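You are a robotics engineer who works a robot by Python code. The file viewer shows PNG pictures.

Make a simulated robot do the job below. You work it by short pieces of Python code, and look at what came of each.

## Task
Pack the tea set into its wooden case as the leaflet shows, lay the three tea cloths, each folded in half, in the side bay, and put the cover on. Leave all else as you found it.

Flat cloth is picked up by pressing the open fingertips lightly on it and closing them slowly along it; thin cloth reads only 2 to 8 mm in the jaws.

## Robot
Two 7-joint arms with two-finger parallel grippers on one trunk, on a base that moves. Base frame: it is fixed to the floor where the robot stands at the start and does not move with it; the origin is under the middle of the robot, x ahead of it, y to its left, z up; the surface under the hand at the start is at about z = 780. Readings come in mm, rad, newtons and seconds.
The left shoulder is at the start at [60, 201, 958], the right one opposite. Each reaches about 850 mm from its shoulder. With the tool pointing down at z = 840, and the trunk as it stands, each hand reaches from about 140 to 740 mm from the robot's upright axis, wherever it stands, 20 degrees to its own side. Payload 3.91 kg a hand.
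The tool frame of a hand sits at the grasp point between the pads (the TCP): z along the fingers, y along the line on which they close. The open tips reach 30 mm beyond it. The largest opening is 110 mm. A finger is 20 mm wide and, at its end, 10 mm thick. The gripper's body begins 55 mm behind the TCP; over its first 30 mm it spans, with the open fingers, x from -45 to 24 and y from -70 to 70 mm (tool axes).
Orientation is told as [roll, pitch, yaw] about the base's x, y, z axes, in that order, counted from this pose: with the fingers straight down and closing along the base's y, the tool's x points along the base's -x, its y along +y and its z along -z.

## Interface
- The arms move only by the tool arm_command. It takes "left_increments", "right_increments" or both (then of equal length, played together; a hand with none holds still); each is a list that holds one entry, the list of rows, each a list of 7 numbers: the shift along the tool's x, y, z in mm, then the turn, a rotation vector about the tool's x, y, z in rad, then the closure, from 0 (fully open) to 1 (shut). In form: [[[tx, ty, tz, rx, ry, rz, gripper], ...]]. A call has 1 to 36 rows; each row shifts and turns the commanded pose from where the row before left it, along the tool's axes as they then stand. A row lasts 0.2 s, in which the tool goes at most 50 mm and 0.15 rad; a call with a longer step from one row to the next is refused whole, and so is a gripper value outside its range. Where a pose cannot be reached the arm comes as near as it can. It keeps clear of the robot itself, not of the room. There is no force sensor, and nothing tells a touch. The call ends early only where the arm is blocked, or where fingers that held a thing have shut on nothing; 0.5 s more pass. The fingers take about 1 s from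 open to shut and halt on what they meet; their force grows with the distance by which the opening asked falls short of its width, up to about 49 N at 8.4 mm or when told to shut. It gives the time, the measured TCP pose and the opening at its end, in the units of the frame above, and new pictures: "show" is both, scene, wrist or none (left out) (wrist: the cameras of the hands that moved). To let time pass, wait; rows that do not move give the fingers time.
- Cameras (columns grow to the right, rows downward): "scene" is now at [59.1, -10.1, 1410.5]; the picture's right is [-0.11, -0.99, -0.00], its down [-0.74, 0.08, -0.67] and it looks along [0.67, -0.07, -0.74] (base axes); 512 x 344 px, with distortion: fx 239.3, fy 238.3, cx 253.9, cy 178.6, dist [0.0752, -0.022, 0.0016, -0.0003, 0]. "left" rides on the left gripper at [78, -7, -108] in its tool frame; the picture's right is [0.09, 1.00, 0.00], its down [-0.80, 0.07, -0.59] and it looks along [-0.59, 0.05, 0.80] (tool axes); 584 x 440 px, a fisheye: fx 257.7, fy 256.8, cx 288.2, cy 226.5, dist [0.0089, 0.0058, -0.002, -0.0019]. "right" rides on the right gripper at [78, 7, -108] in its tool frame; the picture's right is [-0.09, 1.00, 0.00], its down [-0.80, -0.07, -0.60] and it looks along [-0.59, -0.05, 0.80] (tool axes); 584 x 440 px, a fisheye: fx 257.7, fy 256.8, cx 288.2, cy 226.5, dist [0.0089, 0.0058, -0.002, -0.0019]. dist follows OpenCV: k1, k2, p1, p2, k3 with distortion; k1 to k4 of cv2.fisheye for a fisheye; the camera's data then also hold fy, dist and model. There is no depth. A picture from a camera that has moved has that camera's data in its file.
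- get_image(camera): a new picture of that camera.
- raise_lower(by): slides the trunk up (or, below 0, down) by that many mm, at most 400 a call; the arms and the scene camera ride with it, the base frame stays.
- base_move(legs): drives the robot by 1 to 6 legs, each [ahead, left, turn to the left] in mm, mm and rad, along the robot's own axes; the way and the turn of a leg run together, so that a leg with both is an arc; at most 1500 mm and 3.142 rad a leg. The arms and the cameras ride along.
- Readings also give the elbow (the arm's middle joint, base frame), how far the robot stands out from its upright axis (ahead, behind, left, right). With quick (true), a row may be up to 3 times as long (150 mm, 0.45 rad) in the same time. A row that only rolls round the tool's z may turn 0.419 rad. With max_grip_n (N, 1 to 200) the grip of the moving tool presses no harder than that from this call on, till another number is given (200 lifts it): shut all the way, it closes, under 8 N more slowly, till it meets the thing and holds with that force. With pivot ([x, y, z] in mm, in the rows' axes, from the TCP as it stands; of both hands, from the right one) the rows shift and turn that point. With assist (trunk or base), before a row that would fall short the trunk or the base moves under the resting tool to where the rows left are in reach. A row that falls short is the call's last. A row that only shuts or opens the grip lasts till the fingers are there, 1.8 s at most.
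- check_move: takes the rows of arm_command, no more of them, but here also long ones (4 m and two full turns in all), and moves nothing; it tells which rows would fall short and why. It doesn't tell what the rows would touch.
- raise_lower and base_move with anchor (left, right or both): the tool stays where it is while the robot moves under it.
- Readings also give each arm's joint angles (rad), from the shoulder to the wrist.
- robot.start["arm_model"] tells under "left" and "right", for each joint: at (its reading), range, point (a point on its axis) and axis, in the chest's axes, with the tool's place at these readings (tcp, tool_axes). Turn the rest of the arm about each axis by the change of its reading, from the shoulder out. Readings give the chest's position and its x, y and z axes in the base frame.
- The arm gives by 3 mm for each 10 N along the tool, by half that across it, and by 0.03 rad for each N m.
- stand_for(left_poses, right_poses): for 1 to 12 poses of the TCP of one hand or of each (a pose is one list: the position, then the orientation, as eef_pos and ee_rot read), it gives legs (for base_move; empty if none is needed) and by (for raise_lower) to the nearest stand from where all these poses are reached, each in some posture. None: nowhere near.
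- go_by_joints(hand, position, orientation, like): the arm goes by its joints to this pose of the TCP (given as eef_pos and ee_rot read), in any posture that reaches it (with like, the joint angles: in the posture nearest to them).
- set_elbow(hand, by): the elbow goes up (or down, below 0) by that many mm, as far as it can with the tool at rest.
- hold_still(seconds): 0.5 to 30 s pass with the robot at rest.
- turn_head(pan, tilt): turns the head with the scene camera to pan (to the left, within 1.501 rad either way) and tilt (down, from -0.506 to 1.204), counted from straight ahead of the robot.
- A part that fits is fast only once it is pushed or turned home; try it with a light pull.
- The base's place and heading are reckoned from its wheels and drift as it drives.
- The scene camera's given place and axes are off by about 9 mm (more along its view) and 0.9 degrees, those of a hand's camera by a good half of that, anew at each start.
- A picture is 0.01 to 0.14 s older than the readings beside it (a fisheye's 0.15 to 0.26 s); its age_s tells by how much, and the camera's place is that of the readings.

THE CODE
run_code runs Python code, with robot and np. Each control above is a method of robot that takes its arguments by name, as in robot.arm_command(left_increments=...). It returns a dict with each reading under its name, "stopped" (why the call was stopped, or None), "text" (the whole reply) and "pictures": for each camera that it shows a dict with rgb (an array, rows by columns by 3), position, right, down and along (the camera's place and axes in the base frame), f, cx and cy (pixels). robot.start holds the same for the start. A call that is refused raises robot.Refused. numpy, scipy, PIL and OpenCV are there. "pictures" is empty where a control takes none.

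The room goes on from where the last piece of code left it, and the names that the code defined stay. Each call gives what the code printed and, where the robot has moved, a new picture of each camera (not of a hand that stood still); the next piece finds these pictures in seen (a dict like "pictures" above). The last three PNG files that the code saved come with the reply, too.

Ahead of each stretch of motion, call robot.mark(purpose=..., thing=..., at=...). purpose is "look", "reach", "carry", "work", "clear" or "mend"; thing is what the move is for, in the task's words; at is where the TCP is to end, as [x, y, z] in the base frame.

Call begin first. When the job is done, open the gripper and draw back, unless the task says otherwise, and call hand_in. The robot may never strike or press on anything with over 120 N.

Request:
begin()

```text
The code runs in /workdir/runs/start0.
time: 0.0
left_eef_pos: [462.3, 241.4, 1064.7]
left_ee_rot: [0.002, 0.002, -0.004]
left_finger_gap: 110.2
left_joint angles: [-0.159, 0.286, 0.016, 1.34, -0.351, 1.58, 0.18]
left_elbow: [154.0, 298.0, 1268.0]
right_eef_pos: [343.6, -463.2, 1049.8]
right_ee_rot: [0.0, 0.002, 0.0]
right_finger_gap: 110.2
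right_joint angles: [0.506, 0.017, 0.035, 1.454, -0.312, 1.51, -0.476]
right_elbow: [65.0, -320.0, 1275.0]
trunk travel left (down, up): [-402.0, 188.0]
robot x, y, heading: [0.9, 0.3, 0.004]
stands out: [510.0, 290.0, 360.0, 530.0]
chest position: [1.3, -0.4, 958.3]
chest axes: [[1.0, 0.0, -0.0014], [0.0, 1.0, 0.0004], [0.0014, -0.0004, 1.0]]
head pan, tilt: [-0.108, 0.833]
at 0 s; pictures: scene, right, left
```

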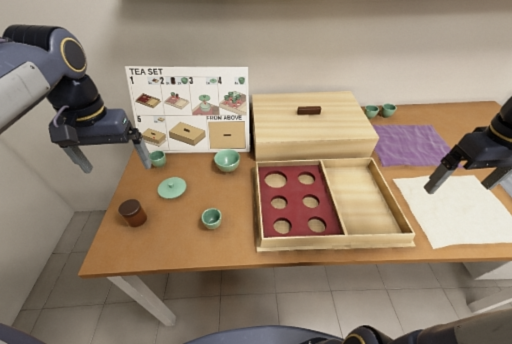

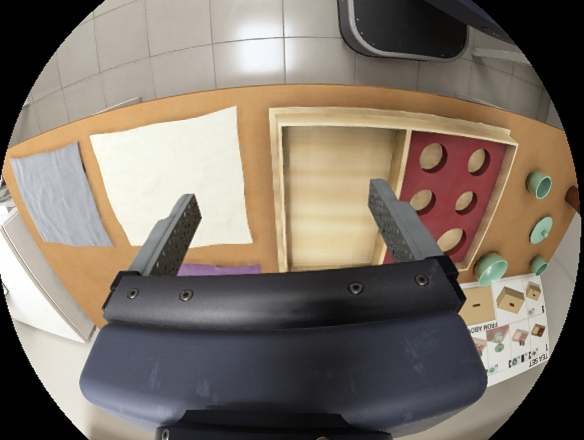

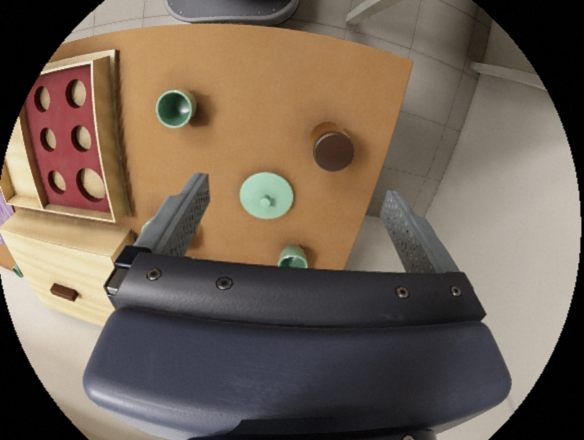

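```python
from PIL import Image
import cv2, json
print(robot.start.keys())
P=robot.start['pictures']
for k,v in P.items():
    print(k,{a:(b if a!='rgb' else b.shape) for a,b in v.items()})
def crop(pic,x0,y0,x1,y1,s,name,rot=False):
    rgb=pic['rgb'] if isinstance(pic,dict) else pic
    im=Image.fromarray(np.ascontiguousarray(rgb[y0:y1,x0:x1])).resize((int((x1-x0)*s),int((y1-y0)*s)),Image.LANCZOS)
    if rot: im=im.rotate(180)
    im.save(name)
crop(P['scene'],115,55,265,165,8,'a.png')
crop(P['scene'],0,0,512,344,3,'b.png')
print(robot.start['arm_model'])
```

```text
dict_keys(['stopped', 'text', 'time', 'left_eef_pos', 'left_ee_rot', 'left_finger_gap', 'left_joint angles', 'left_elbow', 'right_eef_pos', 'right_ee_rot', 'right_finger_gap', 'right_joint angles', 'right_elbow', 'trunk travel left (down, up)', 'robot x, y, heading', 'stands out', 'chest position', 'chest axes', 'head pan, tilt', 'pictures', 'arm_model'])
scene {'position': array([  59.1,  -10.1, 1410.5]), 'right': array([-1.084e-01, -9.941e-01, -2.000e-04]), 'down': array([-0.7362,  0.0805, -0.672 ]), 'along': array([ 0.668 , -0.0727, -0.7406]), 'f': 239.3, 'cx': 253.9, 'cy': 178.6, 'fy': 238.3, 'dist': array([ 0.0752, -0.022 ,  0.0016, -0.0003,  0.    ]), 'model': 'radial', 'age_s': 0.014, 'rgb': (344, 512, 3)}
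right {'position': array([ 266.4, -457.2, 1158.7]), 'right': array([ 8.760e-02,  9.962e-01, -3.000e-04]), 'down': array([ 0.8008, -0.0702,  0.5949]), 'along': array([ 0.5926, -0.0524, -0.8038]), 'f': 257.7, 'cx': 288.2, 'cy': 226.5, 'fy': 256.8, 'dist': array([ 0.0089,  0.0058, -0.002 , -0.0019]), 'model': 'fisheye', 'age_s': 0.19, 'rgb': (440, 584, 3)}
left {'position': array([ 384.4,  234.3, 1173.6]), 'right': array([-0.0863,  0.9963,  0.0011]), 'down': array([0.8017, 0.0688, 0.5939]), 'along': array([ 0.5916,  0.0521, -0.8046]), 'f': 257.7, 'cx': 288.2, 'cy': 226.5, 'fy': 256.8, 'dist': array([ 0.0089,  0.0058, -0.002 , -0.0019]), 'model': 'fisheye', 'age_s': 0.243, 'rgb': (440, 584, 3)}
{'left': {'at': [-0.159, 0.28623, 0.01623, 1.34059, -0.35029, 1.579, 0.18064], 'range': [[-2.25147, 2.25147], [-1.46608, 2.05949], [-2.56563, 2.56563], [0.03491, 2.6529], [-2.86234, 2.86234], [-2.00713, 2.00713], [-3.00197, 3.00197]], 'point': [[58.9, 146.5, -150.9], [58.7, 201.8, 0.2], [86.8, 230.9, 93.2], [152.5, 298.9, 310.1], [250.7, 280.7, 310.9], [459.3, 242.0, 312.7], [459.3, 242.1, 242.7]], 'axis': [[-0.0013, 0.3433, 0.9393], [0.1588, 0.9274, -0.3387], [-0.2776, -0.2873, -0.9168], [0.1742, 0.9234, -0.3421], [-0.9832, 0.1824, -0.0084], [0.1824, 0.9832, 0.0011], [-0.0005, -0.001, 1.0]], 'slides': [False, False, False, False, False, False, False], 'tcp': [459.4, 242.2, 107.7], 'tool_axes': [[-1.0, 0.0028, -0.0005], [0.0028, 1.0, 0.001], [0.0005, 0.001, -1.0]]}, 'right': {'at': [0.50597, 0.01798, 0.03578, 1.45351, -0.31154, 1.50901, -0.47595], 'range': [[-2.25147, 2.25147], [-1.46608, 2.05949], [-2.56563, 2.56563], [0.03491, 2.6529], [-2.86234, 2.86234], [-2.00713, 2.00713], [-3.00197, 3.00197]], 'point': [[58.9, -145.9, -150.8], [58.7, -201.0, 0.4], [60.2, -236.6, 95.3], [63.6, -319.6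, 316.9], [152.2, -365.3, 310.9], [340.4, -462.3, 298.1], [340.5, -462.4, 228.1]], 'axis': [[0.0013, 0.3425, -0.9395], [0.4843, 0.8218, 0.3003], [0.0145, -0.3507, 0.9364], [0.4527, 0.8373, 0.3066], [0.8871, -0.4576, -0.0602], [0.4585, 0.8887, 0.0006], [0.0017, -0.0002, -1.0]], 'slides': [False, False, False, False, False, False, False], 'tcp': [340.7, -462.4, 93.1], 'tool_axes': [[-1.0, 0.0004, -0.0017], [0.0004, 1.0, -0.0002], [0.0017, -0.0002, -1.0]]}}
at 0 s; pictures: a.png, b.png
```

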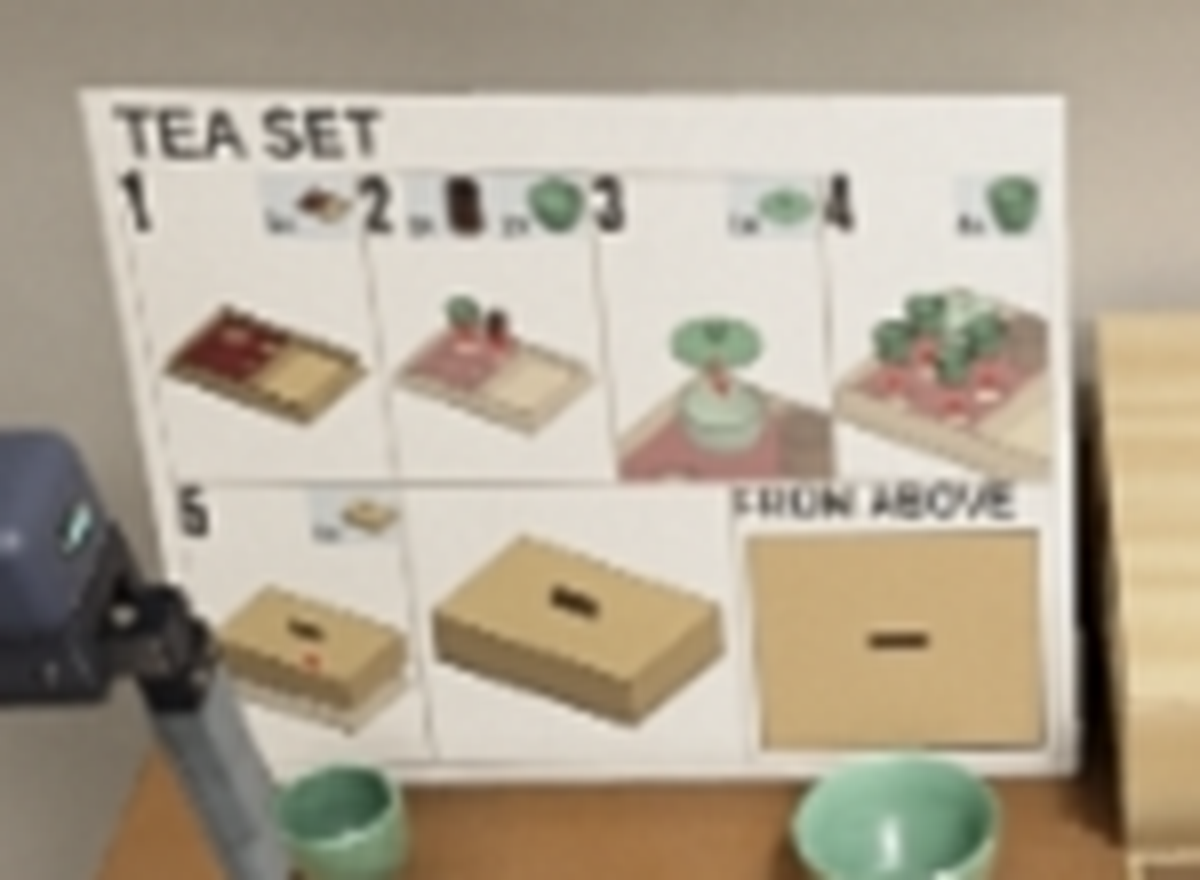

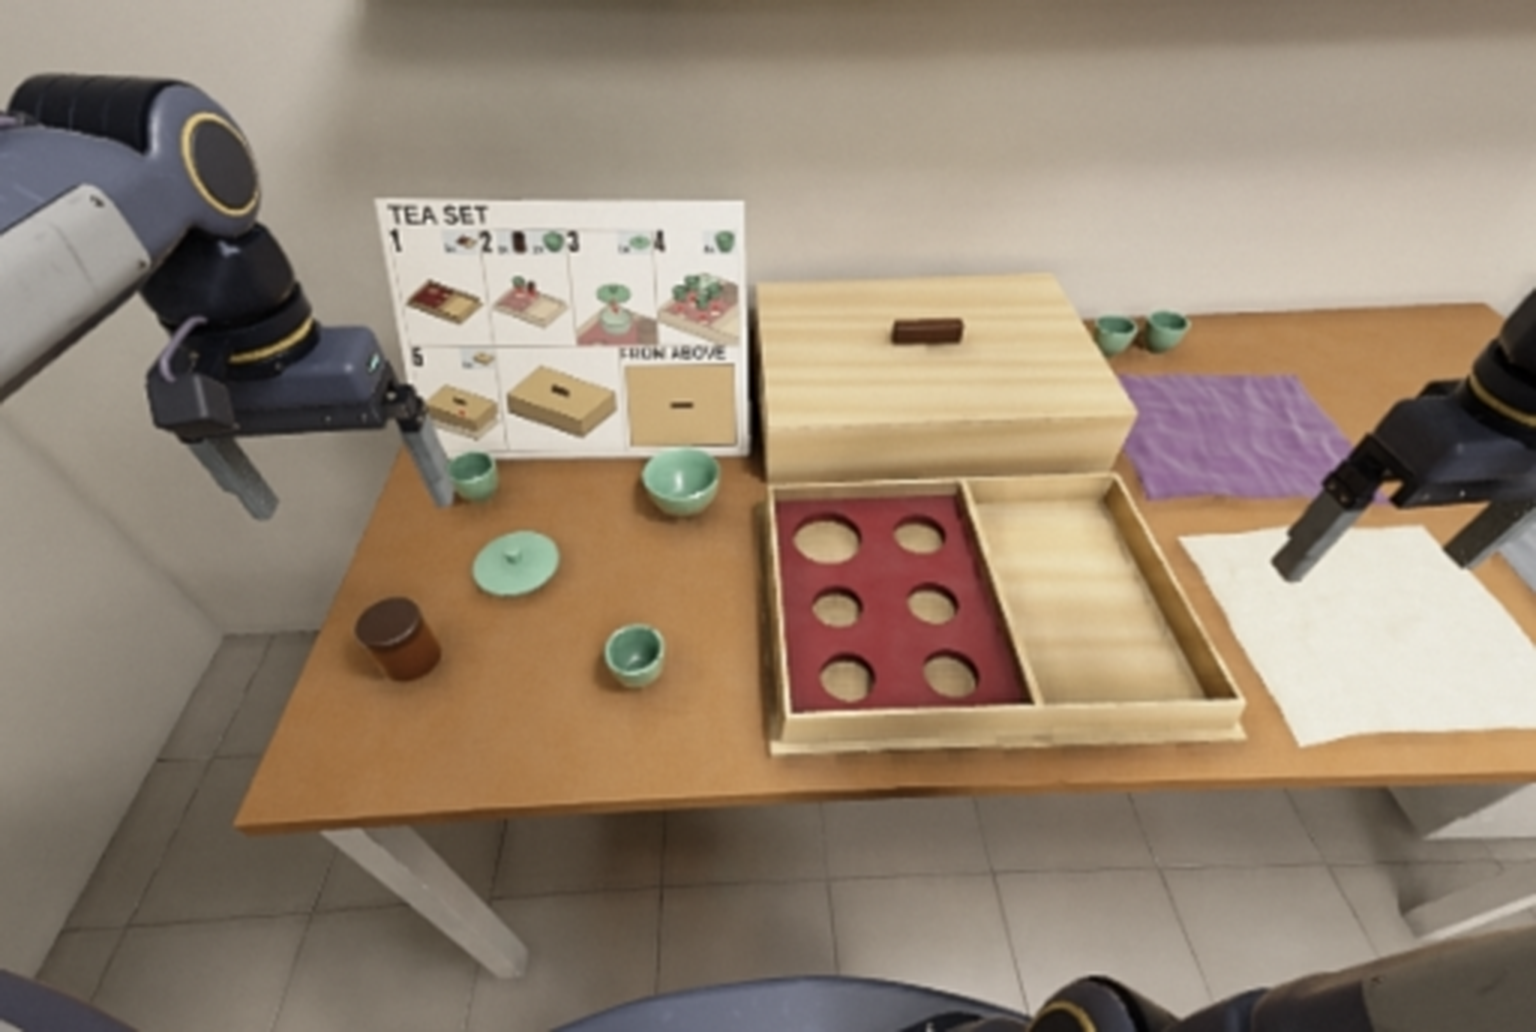

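```python
from scipy.spatial.transform import Rotation as Rot
from scipy.optimize import least_squares
def camR(p): 
    M=np.stack([p['right'],p['down'],p['along']],1)
    U,_,Vt=np.linalg.svd(M); return U@Vt
def K_(p): return np.array([[p['f'],0,p['cx']],[0,p['fy'],p['cy']],[0,0,1.]])
def rays(p,uv):
    uv=np.array(uv,float).reshape(-1,1,2)
    if p['model']=='fisheye':
        x=(uv[:,0,0]-p['cx'])/p['f']; y=(uv[:,0,1]-p['cy'])/p['fy']
        td=np.hypot(x,y); th=td.copy(); k=p['dist']
        for i in range(20): th=td/(1+k[0]*th**2+k[1]*th**4+k[2]*th**6+k[3]*th**8)
        s=np.sin(th)/np.maximum(td,1e-9)
        d=np.stack([x*s,y*s,np.cos(th)],1)
    else:
        n=cv2.undistortPointsIter(uv,K_(p),np.array(p['dist'],float),None,None,(3,50,1e-9))[:,0]
        d=np.c_[n,np.ones(len(n))]; d/=np.linalg.norm(d,axis=1)[:,None]
    return d@camR(p).T
def back(p,uv,z):
    d=rays(p,uv); t=(z-p['position'][2])/d[:,2]
    r=p['position']+d*t[:,None]
    return r[0] if np.ndim(uv)==1 else r
def proj(p,X):
    X=np.array(X,float); one=X.ndim==1; X=X.reshape(-1,3)
    c=(X-p['position'])@camR(p); k=p['dist']
    if p['model']=='fisheye':
        r=np.hypot(c[:,0],c[:,1]); th=np.arctan2(r,c[:,2])
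        td=th*(1+k[0]*th**2+k[1]*th**4+k[2]*th**6+k[3]*th**8)
        x=c[:,0]/np.maximum(r,1e-9)*td; y=c[:,1]/np.maximum(r,1e-9)*td
    else:
        a=c[:,0]/c[:,2]; b=c[:,1]/c[:,2]; r2=a*a+b*b
        m=1+k[0]*r2+k[1]*r2**2+k[4]*r2**3
        x=a*m+2*k[2]*a*b+k[3]*(r2+2*a*a); y=b*m+k[2]*(r2+2*b*b)+2*k[3]*a*b
    uv=np.stack([x*p['f']+p['cx'],y*p['fy']+p['cy']],1)
    return uv[0] if one else uv
def tri(obs):
    A=np.zeros((3,3));b=np.zeros(3)
    for p,uv in obs:
        d=rays(p,uv)[0]; M=np.eye(3)-np.outer(d,d); A+=M; b+=M@p['position']
    X=np.linalg.solve(A,b)
    return X,[np.round(proj(p,X)-uv,1) for p,uv in obs]
def ortho(p,x0,x1,y0,y1,z,s=2,name=None,grid=50):
    # top view: up = +x, left = +y
    xs=np.arange(x1,x0,-1/s); ys=np.arange(y1,y0,-1/s)
    XX,YY=np.meshgrid(xs,ys,indexing='ij')
    uv=proj(p,np.stack([XX.ravel(),YY.ravel(),np.full(XX.size,z)],1)).reshape(*XX.shape,2).astype(np.float32)
    im=cv2.remap(np.ascontiguousarray(p['rgb']),uv[...,0],uv[...,1],cv2.INTER_CUBIC)
    if grid:
        ov=im.copy()
        for x in np.arange(np.ceil(x0/grid)*grid,x1,grid):
            r=int(round((x1-x)*s)); cv2.line(ov,(0,r),(im.shape[1],r),(0,0,255),1); cv2.putText(im,str(int(x)),(2,r-2),0,0.45,(0,0,255),1); cv2.putText(ov,str(int(x)),(2,r-2),0,0.45,(0,0,255),1)
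        for y in np.arange(np.ceil(y0/grid)*grid,y1,grid):
            c=int(round((y1-y)*s)); cv2.line(ov,(c,0),(c,im.shape[0]),(0,0,255),1); cv2.putText(im,str(int(y)),(c+2,12),0,0.45,(0,0,255),1); cv2.putText(ov,str(int(y)),(c+2,12),0,0.45,(0,0,255),1)
        im=cv2.addWeighted(im,0.7,ov,0.3,0)
    if name: Image.fromarray(im).save(name)
    return im
def grab(cam,n=4):
    ims=[]
    for i in range(n):
        r=robot.get_image(camera=cam); p=r['pictures'][cam]; ims.append(p['rgb'].astype(float))
    q=dict(p); q['rgb']=np.clip(np.mean(ims,0)+.5,0,255).astype(np.uint8); return q
S0=grab('scene',8); L0=grab('left',6); R0=grab('right',6)
print(S0['position'],L0['position'],R0['position'])
crop(S0,115,55,265,165,8,'a.png')
crop(R0,0,60,584,400,2.6,'b.png',True)
crop(L0,0,0,450,340,3,'c.png',True)
```

```text
[  59.1  -10.1 1410.5] [ 384.4  234.3 1173.6] [ 266.4 -457.2 1158.7]
at 0 s; pictures: a.png, b.png, c.png
```

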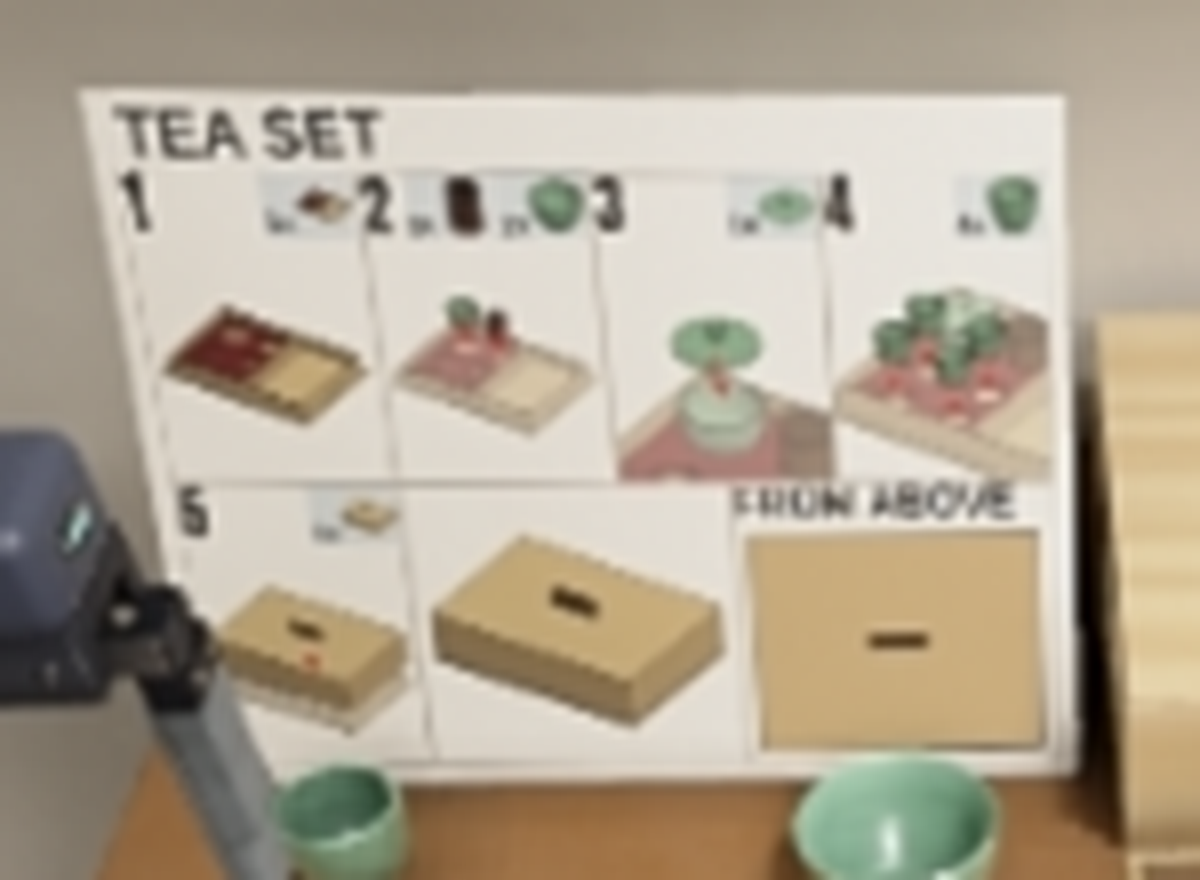

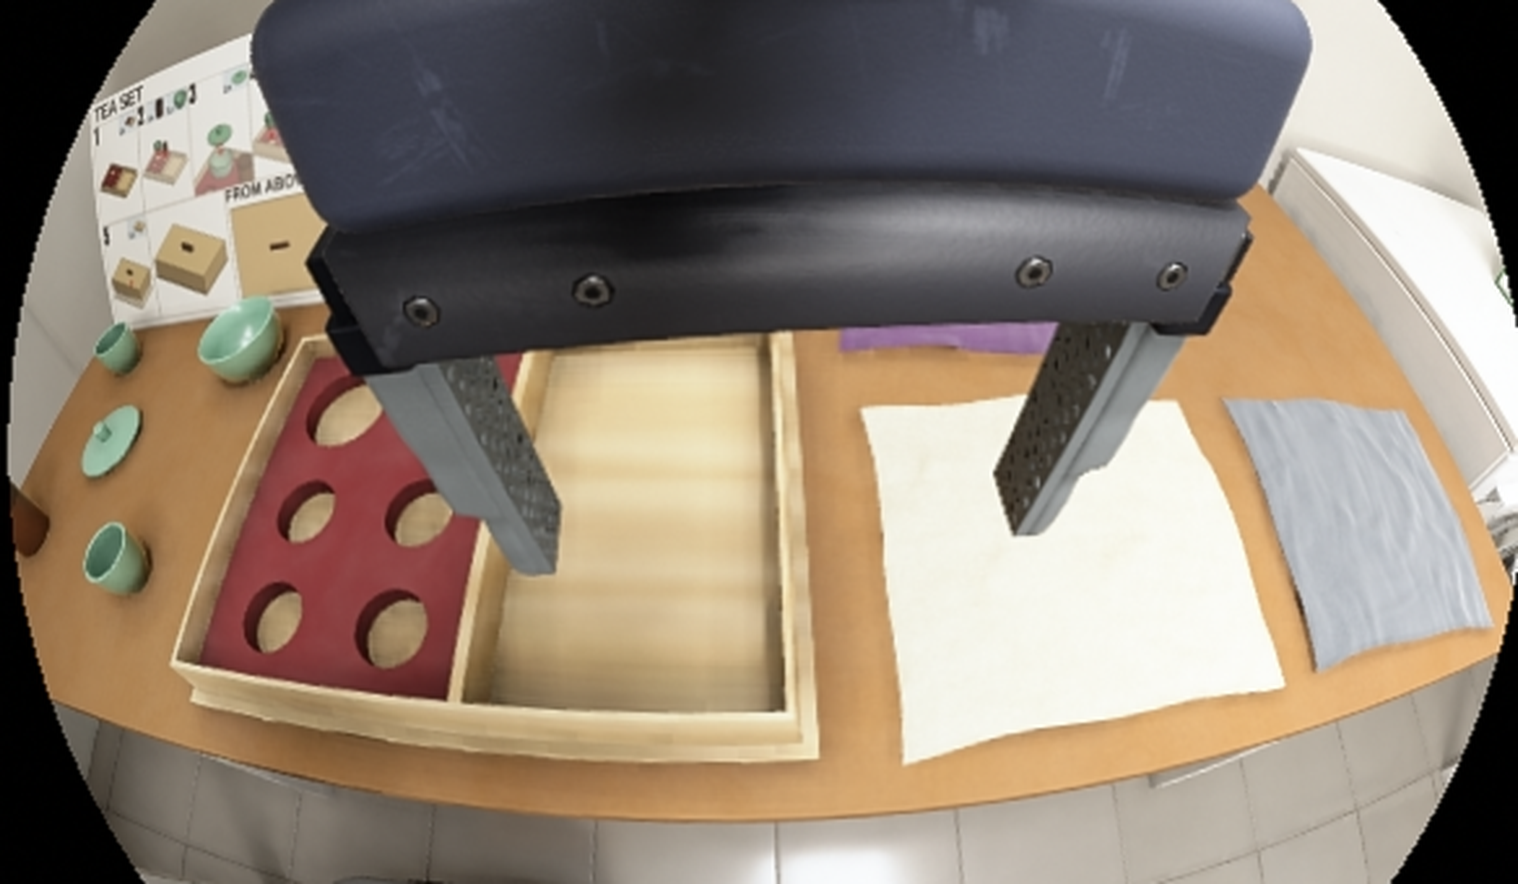

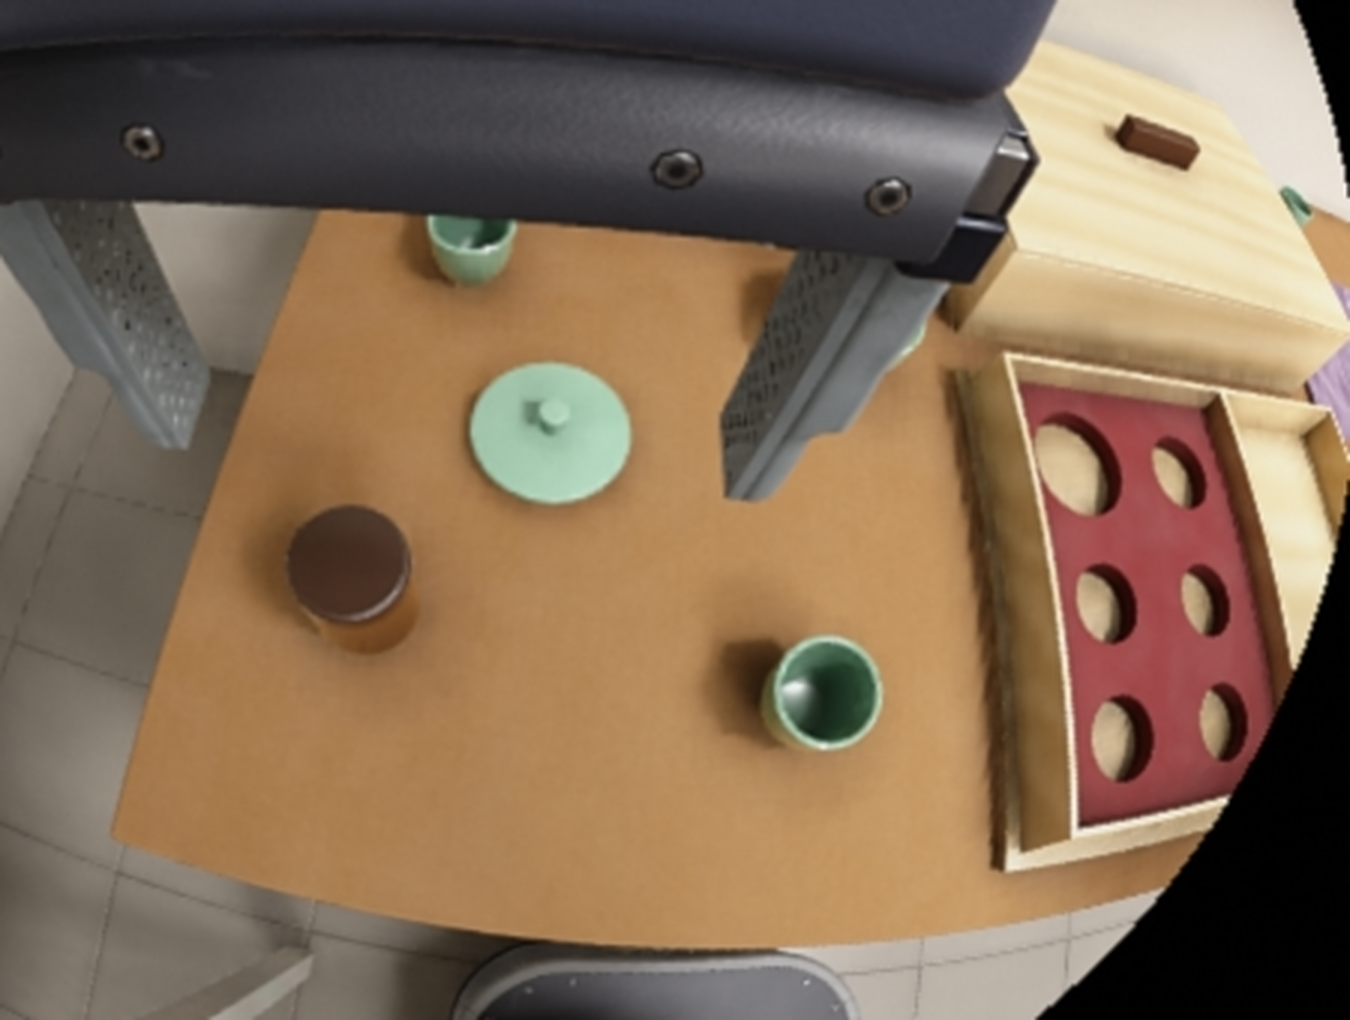

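```python
ortho(S0,250,1100,-1000,500,780,s=1,name='a.png',grid=100)
ortho(R0,250,800,-1100,200,780,s=1.2,name='b.png',grid=100)
ortho(L0,250,900,-300,500,780,s=1.6,name='c.png',grid=100);
```

```text
at 0 s; pictures: a.png, b.png, c.png
```

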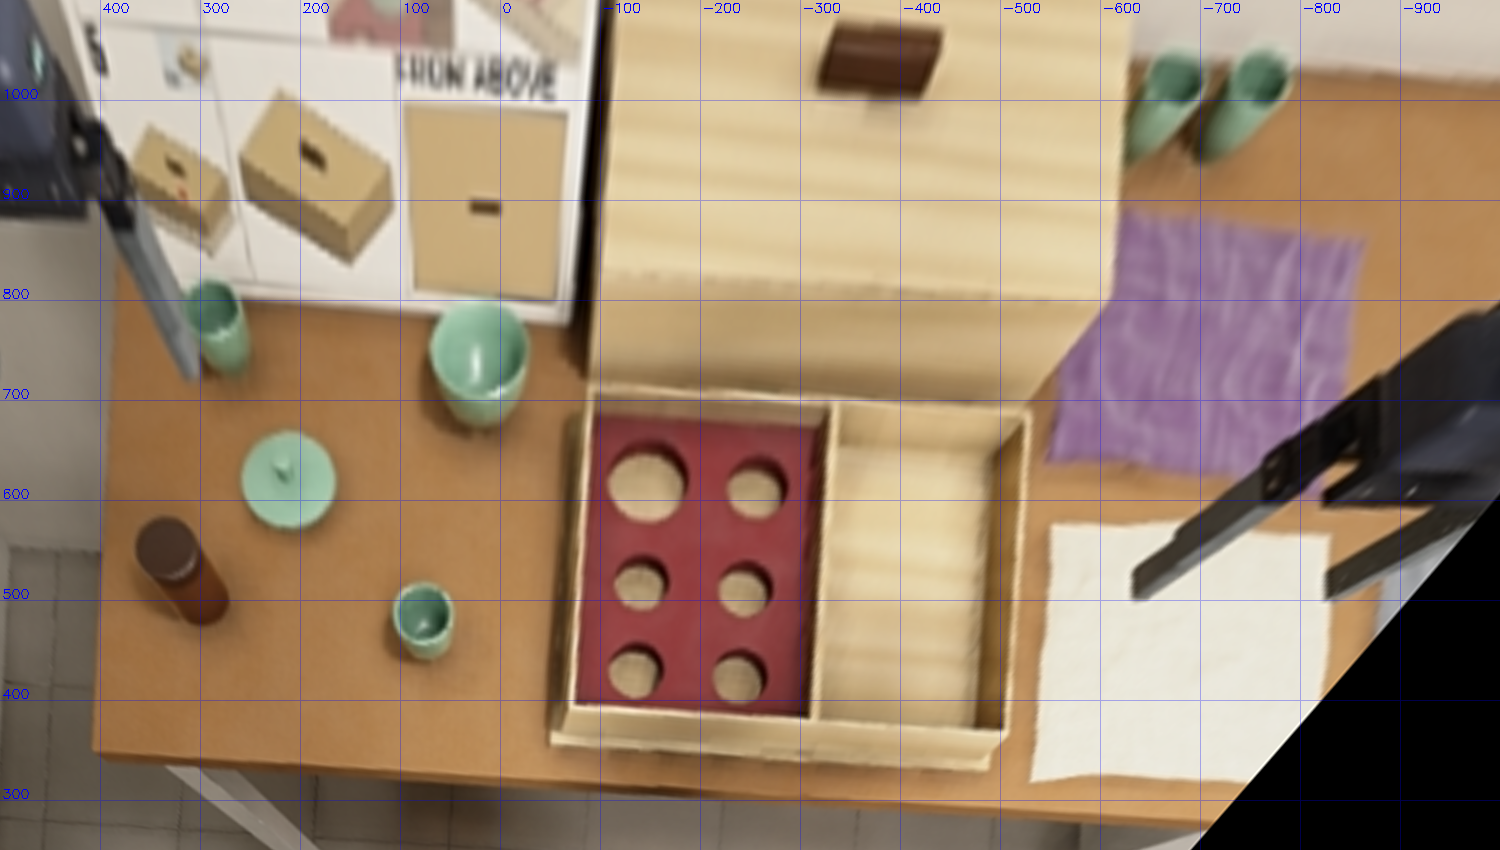

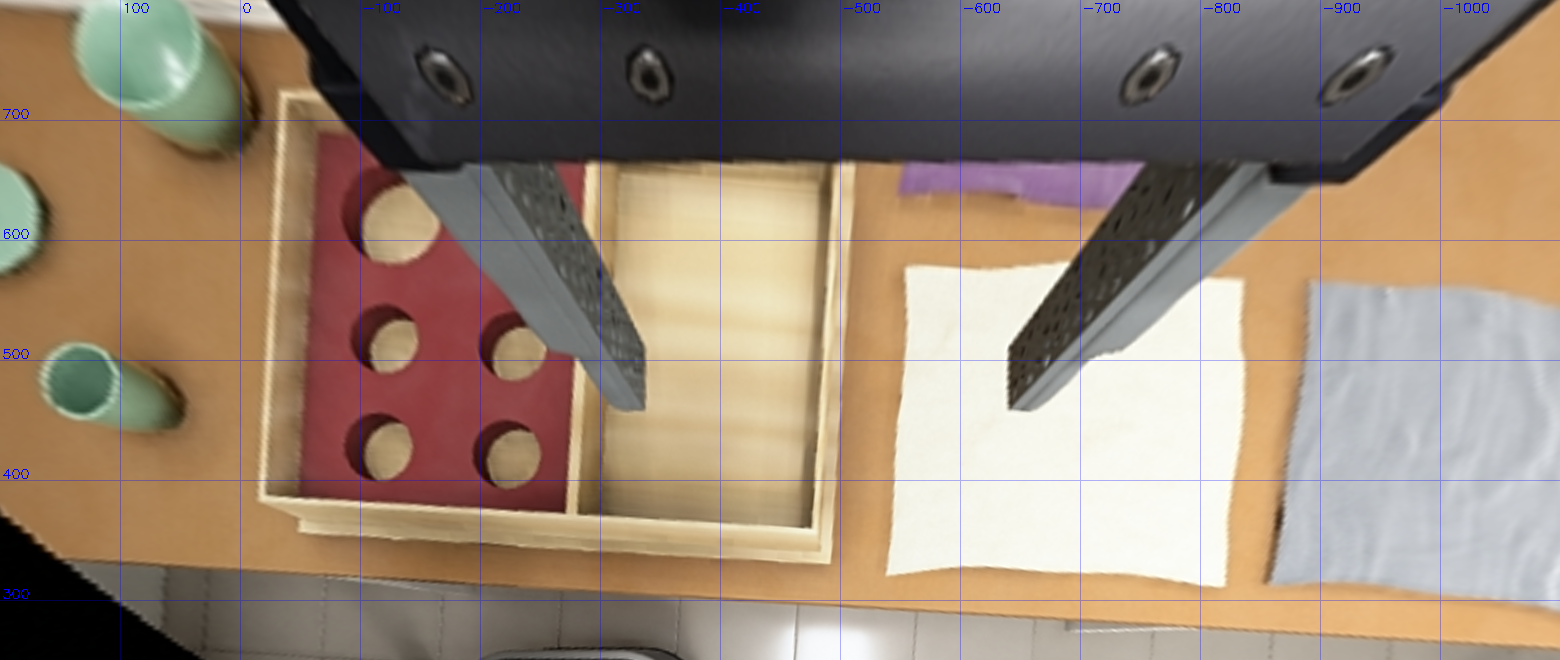

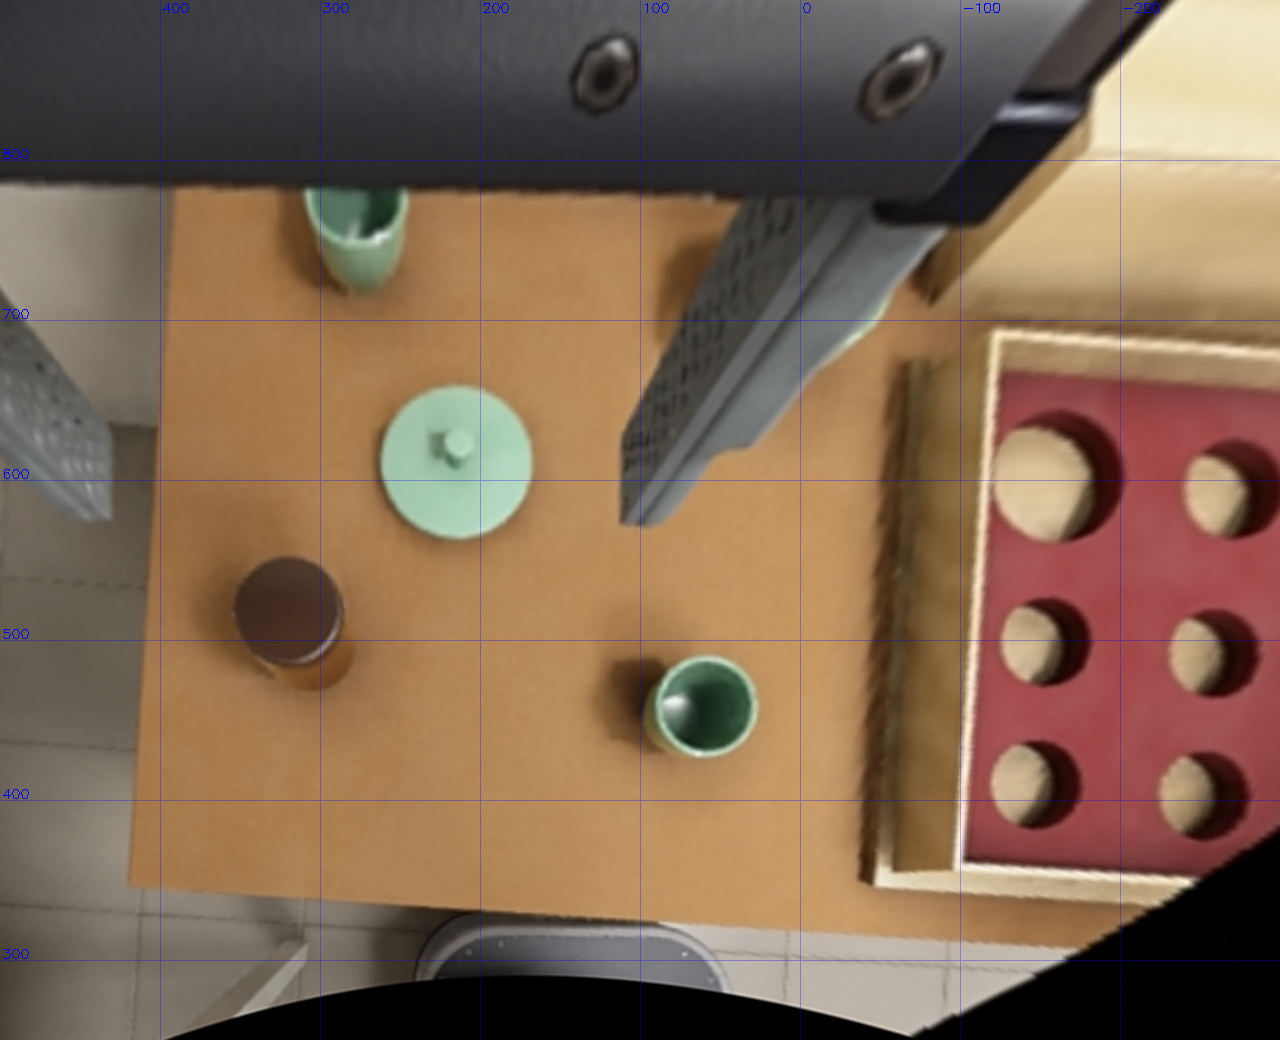

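```python
robot.mark(purpose="look",thing="tea cloths and far cups",at=[343.6,-463.2,1049.8])
r=robot.turn_head(pan=-0.75,tilt=0.68)
print(r['text'])
S1=grab('scene',6)
crop(S1,0,0,512,344,3,'a.png')
ortho(S1,150,1150,-1500,0,780,s=1,name='b.png',grid=100);
```

```text
time: 1.4
left_eef_pos: [462.4, 241.0, 1065.1]
left_ee_rot: [0.002, 0.003, -0.004]
left_finger_gap: 110.2
left_joint angles: [-0.161, 0.288, 0.016, 1.339, -0.351, 1.581, 0.182]
left_elbow: [155.0, 298.0, 1268.0]
right_eef_pos: [343.7, -463.5, 1050.1]
right_ee_rot: [0.002, 0.002, 0.0]
right_finger_gap: 110.2
right_joint angles: [0.506, 0.019, 0.035, 1.45, -0.312, 1.511, -0.476]
right_elbow: [66.0, -320.0, 1275.0]
trunk travel left (down, up): [-402.0, 188.0]
robot x, y, heading: [0.9, 0.3, 0.004]
stands out: [510.0, 290.0, 360.0, 530.0]
chest position: [1.3, -0.4, 958.3]
chest axes: [[1.0, 0.0, -0.0014], [0.0, 1.0, 0.0004], [0.0014, -0.0004, 1.0]]
head pan, tilt: [-0.749, 0.681]
at 1 s; pictures: scene, a.png, b.png
```

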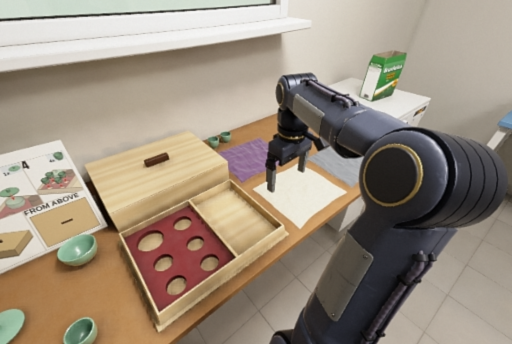

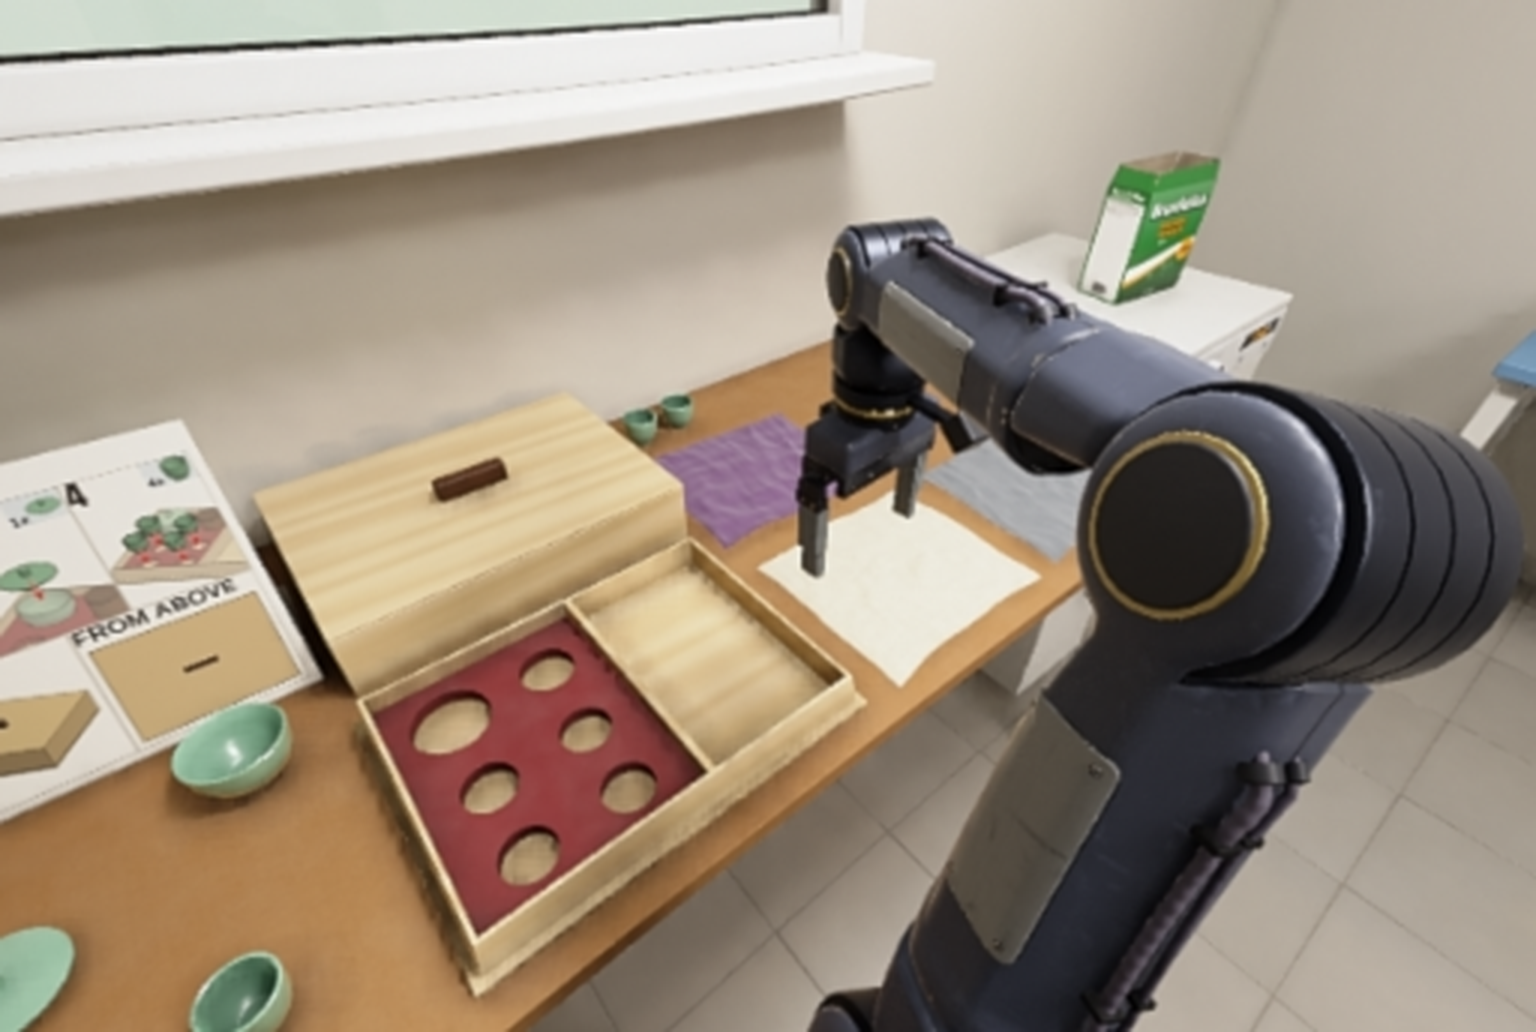

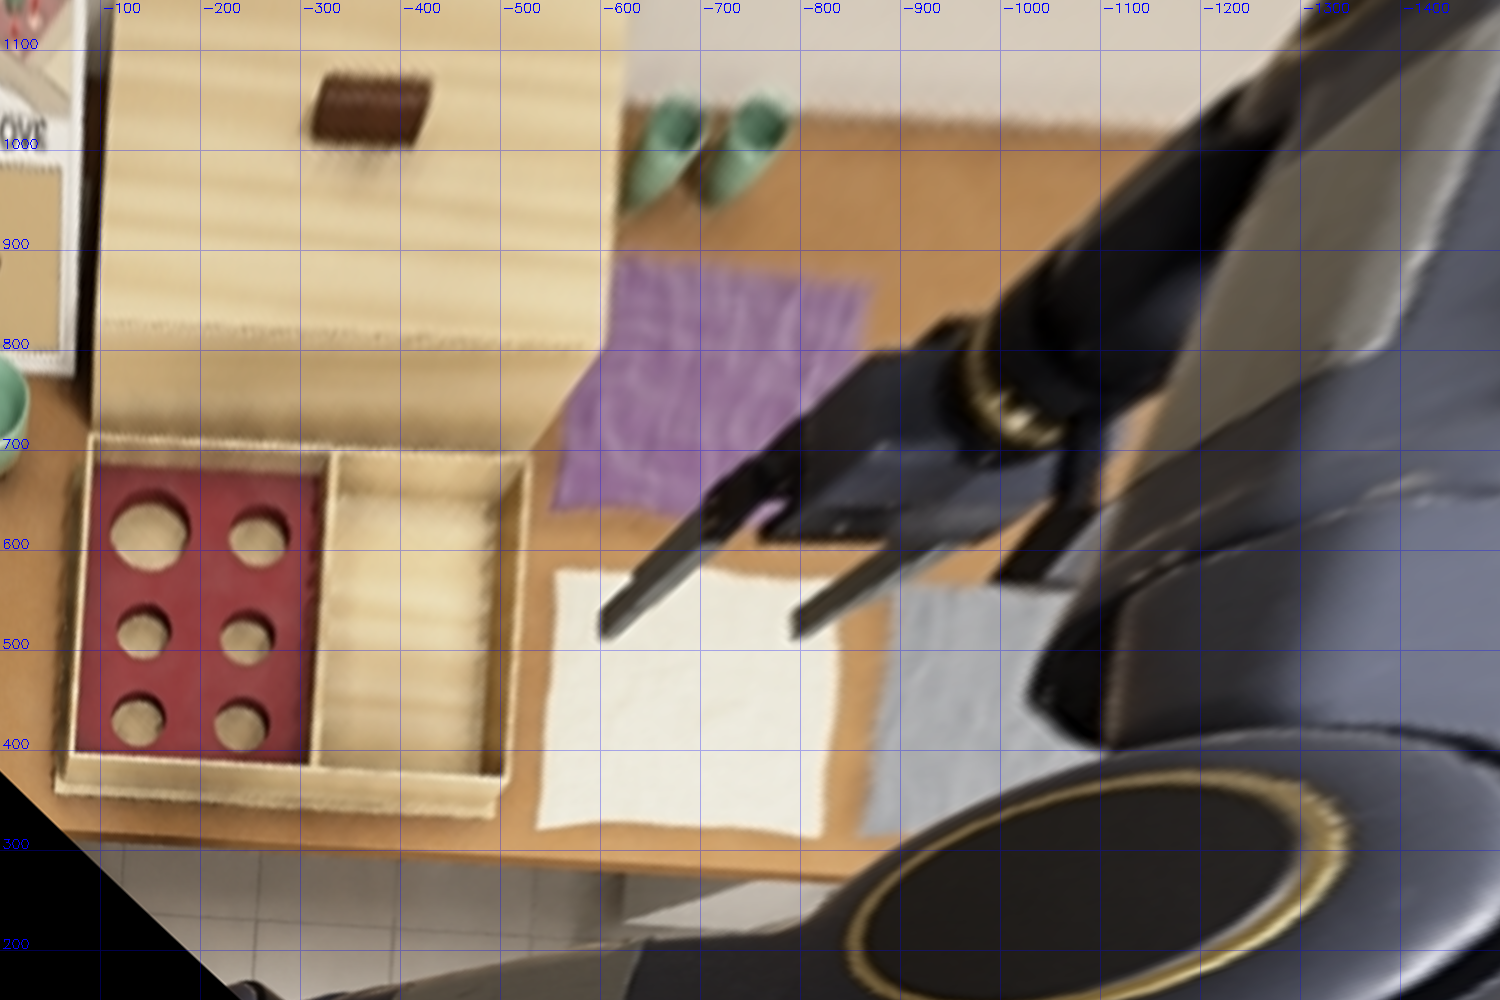

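```python
AM=robot.start['arm_model']
R0T=np.diag([-1.,1,-1])
def rpy2R(e): return Rot.from_euler('xyz',e).as_matrix()@R0T
def R2rpy(R): return Rot.from_matrix(R@R0T).as_euler('xyz')
def fk(hand,q,full=False):
    m=AM[hand]; R=np.eye(3); t=np.zeros(3); pts=[]
    for i in range(7):
        a=np.array(m['axis'][i]); a=a/np.linalg.norm(a); p=np.array(m['point'][i])
        pts.append(R@p+t)
        Ri=Rot.from_rotvec(a*(q[i]-m['at'][i])).as_matrix()
        t=t+R@(p-Ri@p); R=R@Ri
    P=R@np.array(m['tcp'])+t; A=R@np.array(m['tool_axes']).T
    return (P,A,np.array(pts)) if full else (P,A)
def chest(r): return np.array(r['chest position']),np.array(r['chest axes']).T
st=r
for h in('left','right'):
    P_,A_=fk(h,st[h+'_joint angles']); c,C=chest(st); print(C@P_+c,st[h+'_eef_pos'],R2rpy(C@A_))
for pose in ([955,-705,820,0,0,0],[955,-705,820,0,-0.3,0],[955,-705,820,0,-0.5,0],[955,-705,820,0,-0.7,0],[900,-705,820,0,0,0],[850,-705,820,0,0,0]):
    try:
        a=robot.stand_for(right_poses=[pose]); print(pose,{k:v for k,v in a.items() if k in('legs','by','text')})
    except Exception as e: print(e)
```

```text
[ 461.00324367  241.13944773 1065.52469576] [462.4, 241.0, 1065.1] [ 0.00252795  0.00229262 -0.00315344]
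[ 342.21425058 -463.55957575 1051.33563553] [343.7, -463.5, 1050.1] [-0.00040459 -0.00013741 -0.00184957]
[955, -705, 820, 0, 0, 0] {'text': 'legs: [[225.0, -675.0, 0.0], [0.0, 0.0, 1.047]]\nby: 100.0', 'legs': [[225.0, -675.0, 0.0], [0.0, 0.0, 1.047]], 'by': 100.0}
[955, -705, 820, 0, -0.3, 0] {'text': 'legs: [[225.0, -525.0, 0.0], [0.0, 0.0, 0.524]]\nby: -100.0', 'legs': [[225.0, -525.0, 0.0], [0.0, 0.0, 0.524]], 'by': -100.0}
[955, -705, 820, 0, -0.5, 0] {'text': 'legs: [[225.0, -450.0, 0.0], [0.0, 0.0, 0.524]]\nby: -100.0', 'legs': [[225.0, -450.0, 0.0], [0.0, 0.0, 0.524]], 'by': -100.0}
[955, -705, 820, 0, -0.7, 0] {'text': 'legs: [[225.0, -375.0, 0.0], [0.0, 0.0, 0.262]]\nby: -100.0', 'legs': [[225.0, -375.0, 0.0], [0.0, 0.0, 0.262]], 'by': -100.0}
[900, -705, 820, 0, 0, 0] {'text': 'legs: [[225.0, -525.0, 0.0], [0.0, 0.0, 1.047]]\nby: -100.0', 'legs': [[225.0, -525.0, 0.0], [0.0, 0.0, 1.047]], 'by': -100.0}
[850, -705, 820, 0, 0, 0] {'text': 'legs: [[225.0, -450.0, 0.0], [0.0, 0.0, 0.524]]\nby: -100.0', 'legs': [[225.0, -450.0, 0.0], [0.0, 0.0, 0.524]], 'by': -100.0}
at 1 s; pictures: scene
```

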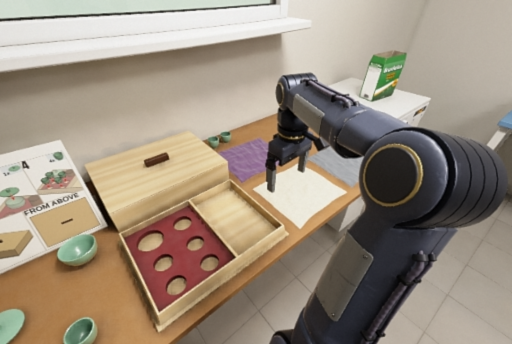

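```python
for pose in ([1000,-705,820,0,0,0],[1100,-705,900,0,0,0],[1000,-200,920,0,0,0],[900,-200,920,0,0,0],[800,-200,920,0,0,0],[1200,-200,920,0,0,0]):
    try:
        a=robot.stand_for(right_poses=[pose]); print(pose,a['text'].replace('\n',' '))
    except Exception as e: print(e)
for pose in ([1000,100,920,0,0,0],[900,100,920,0,0,0],[900,-600,920,0,0,0]):
    try:
        a=robot.stand_for(left_poses=[pose]); print(pose,a['text'].replace('\n',' '))
    except Exception as e: print(e)
crop(R0,300,0,584,120,5,'a.png',True)
crop(L0,100,0,400,60,5,'b.png',True)
```

```text
[1000, -705, 820, 0, 0, 0] legs: [[225.0, -675.0, 0.0], [0.0, 0.0, 1.047]] by: 100.0
[1100, -705, 900, 0, 0, 0] legs: None by: None
[1000, -200, 920, 0, 0, 0] legs: [[300.0, 0.0, 0.0], [0.0, 0.0, 0.524]] by: -100.0
[900, -200, 920, 0, 0, 0] legs: [[300.0, 0.0, 0.0], [0.0, 0.0, 0.524]] by: -100.0
[800, -200, 920, 0, 0, 0] legs: [[300.0, 0.0, 0.0]] by: -100.0
[1200, -200, 920, 0, 0, 0] legs: None by: None
[1000, 100, 920, 0, 0, 0] legs: [[300.0, 0.0, 0.0], [0.0, 0.0, -0.524]] by: -100.0
[900, 100, 920, 0, 0, 0] legs: [[300.0, 0.0, 0.0], [0.0, 0.0, -0.524]] by: -100.0
[900, -600, 920, 0, 0, 0] legs: [[300.0, -750.0, 0.0], [0.0, 0.0, -0.262]] by: 100.0
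at 1 s; pictures: scene, a.png, b.png
```

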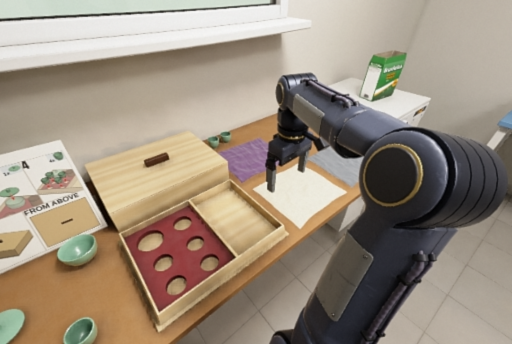

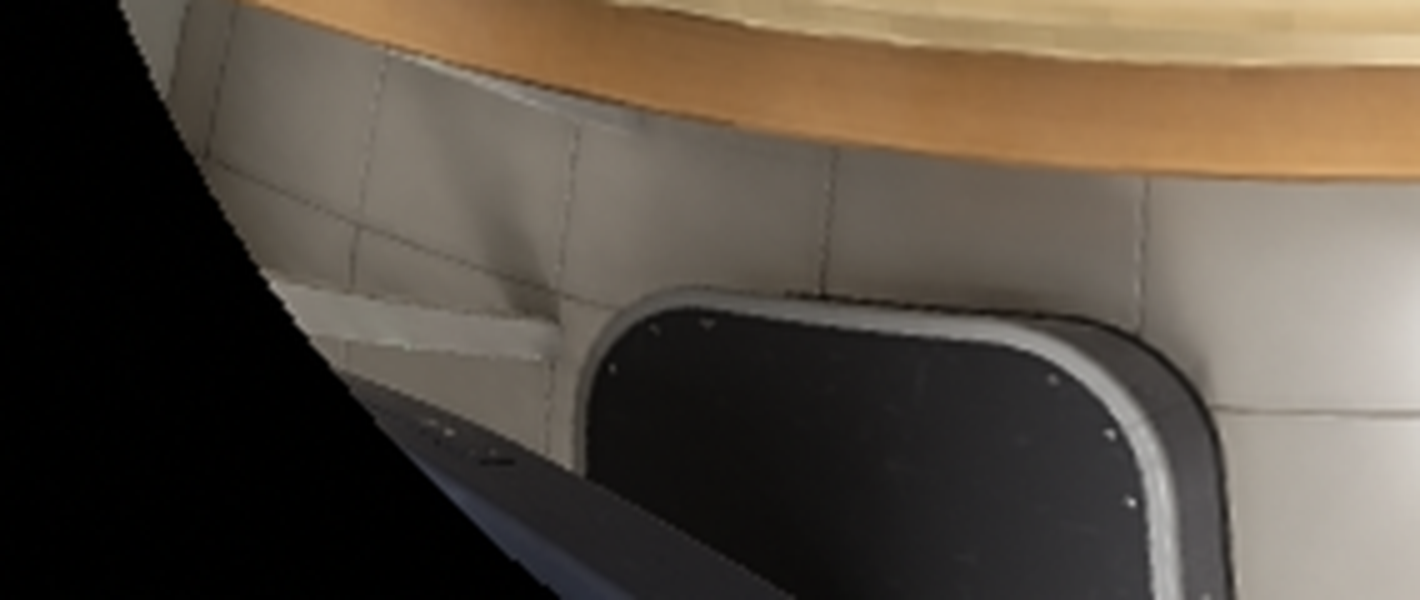

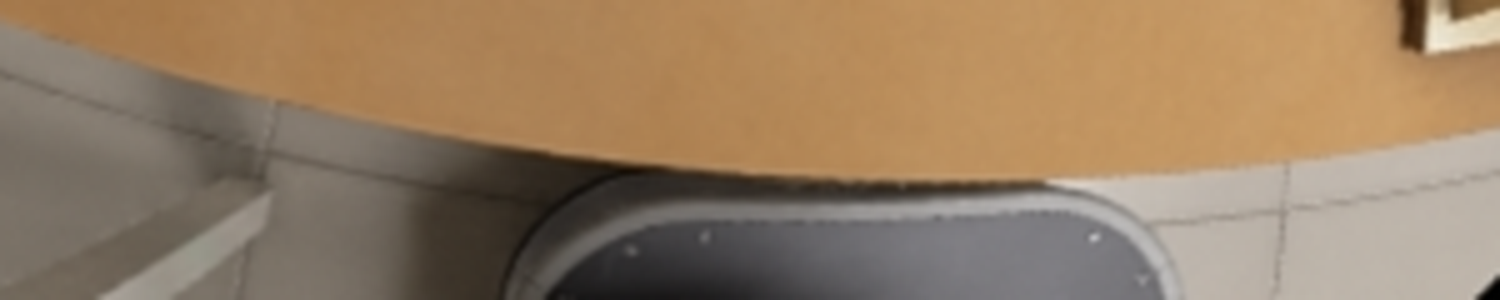

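```python
robot.mark(purpose="look",thing="room between trunk and table, tea set",at=[462.4,241.0,1065.1])
r=robot.turn_head(pan=0.0,tilt=1.2)
st=r
S2=grab('scene',6)
print({k:v for k,v in S2.items() if k!='rgb'})
crop(S2,0,0,512,344,3,'a.png')
```

```text
{'position': array([ 3.240e+01, -6.000e-01,  1.383e+03]), 'right': array([-1.e-04, -1.e+00, -4.e-04]), 'down': array([-9.327e-01,  2.000e-04, -3.607e-01]), 'along': array([ 3.607e-01,  3.000e-04, -9.327e-01]), 'f': 239.3, 'cx': 253.9, 'cy': 178.6, 'fy': 238.3, 'dist': array([ 0.0752, -0.022 ,  0.0016, -0.0003,  0.    ]), 'model': 'radial', 'age_s': 0.034}
at 3 s; pictures: scene, a.png
```

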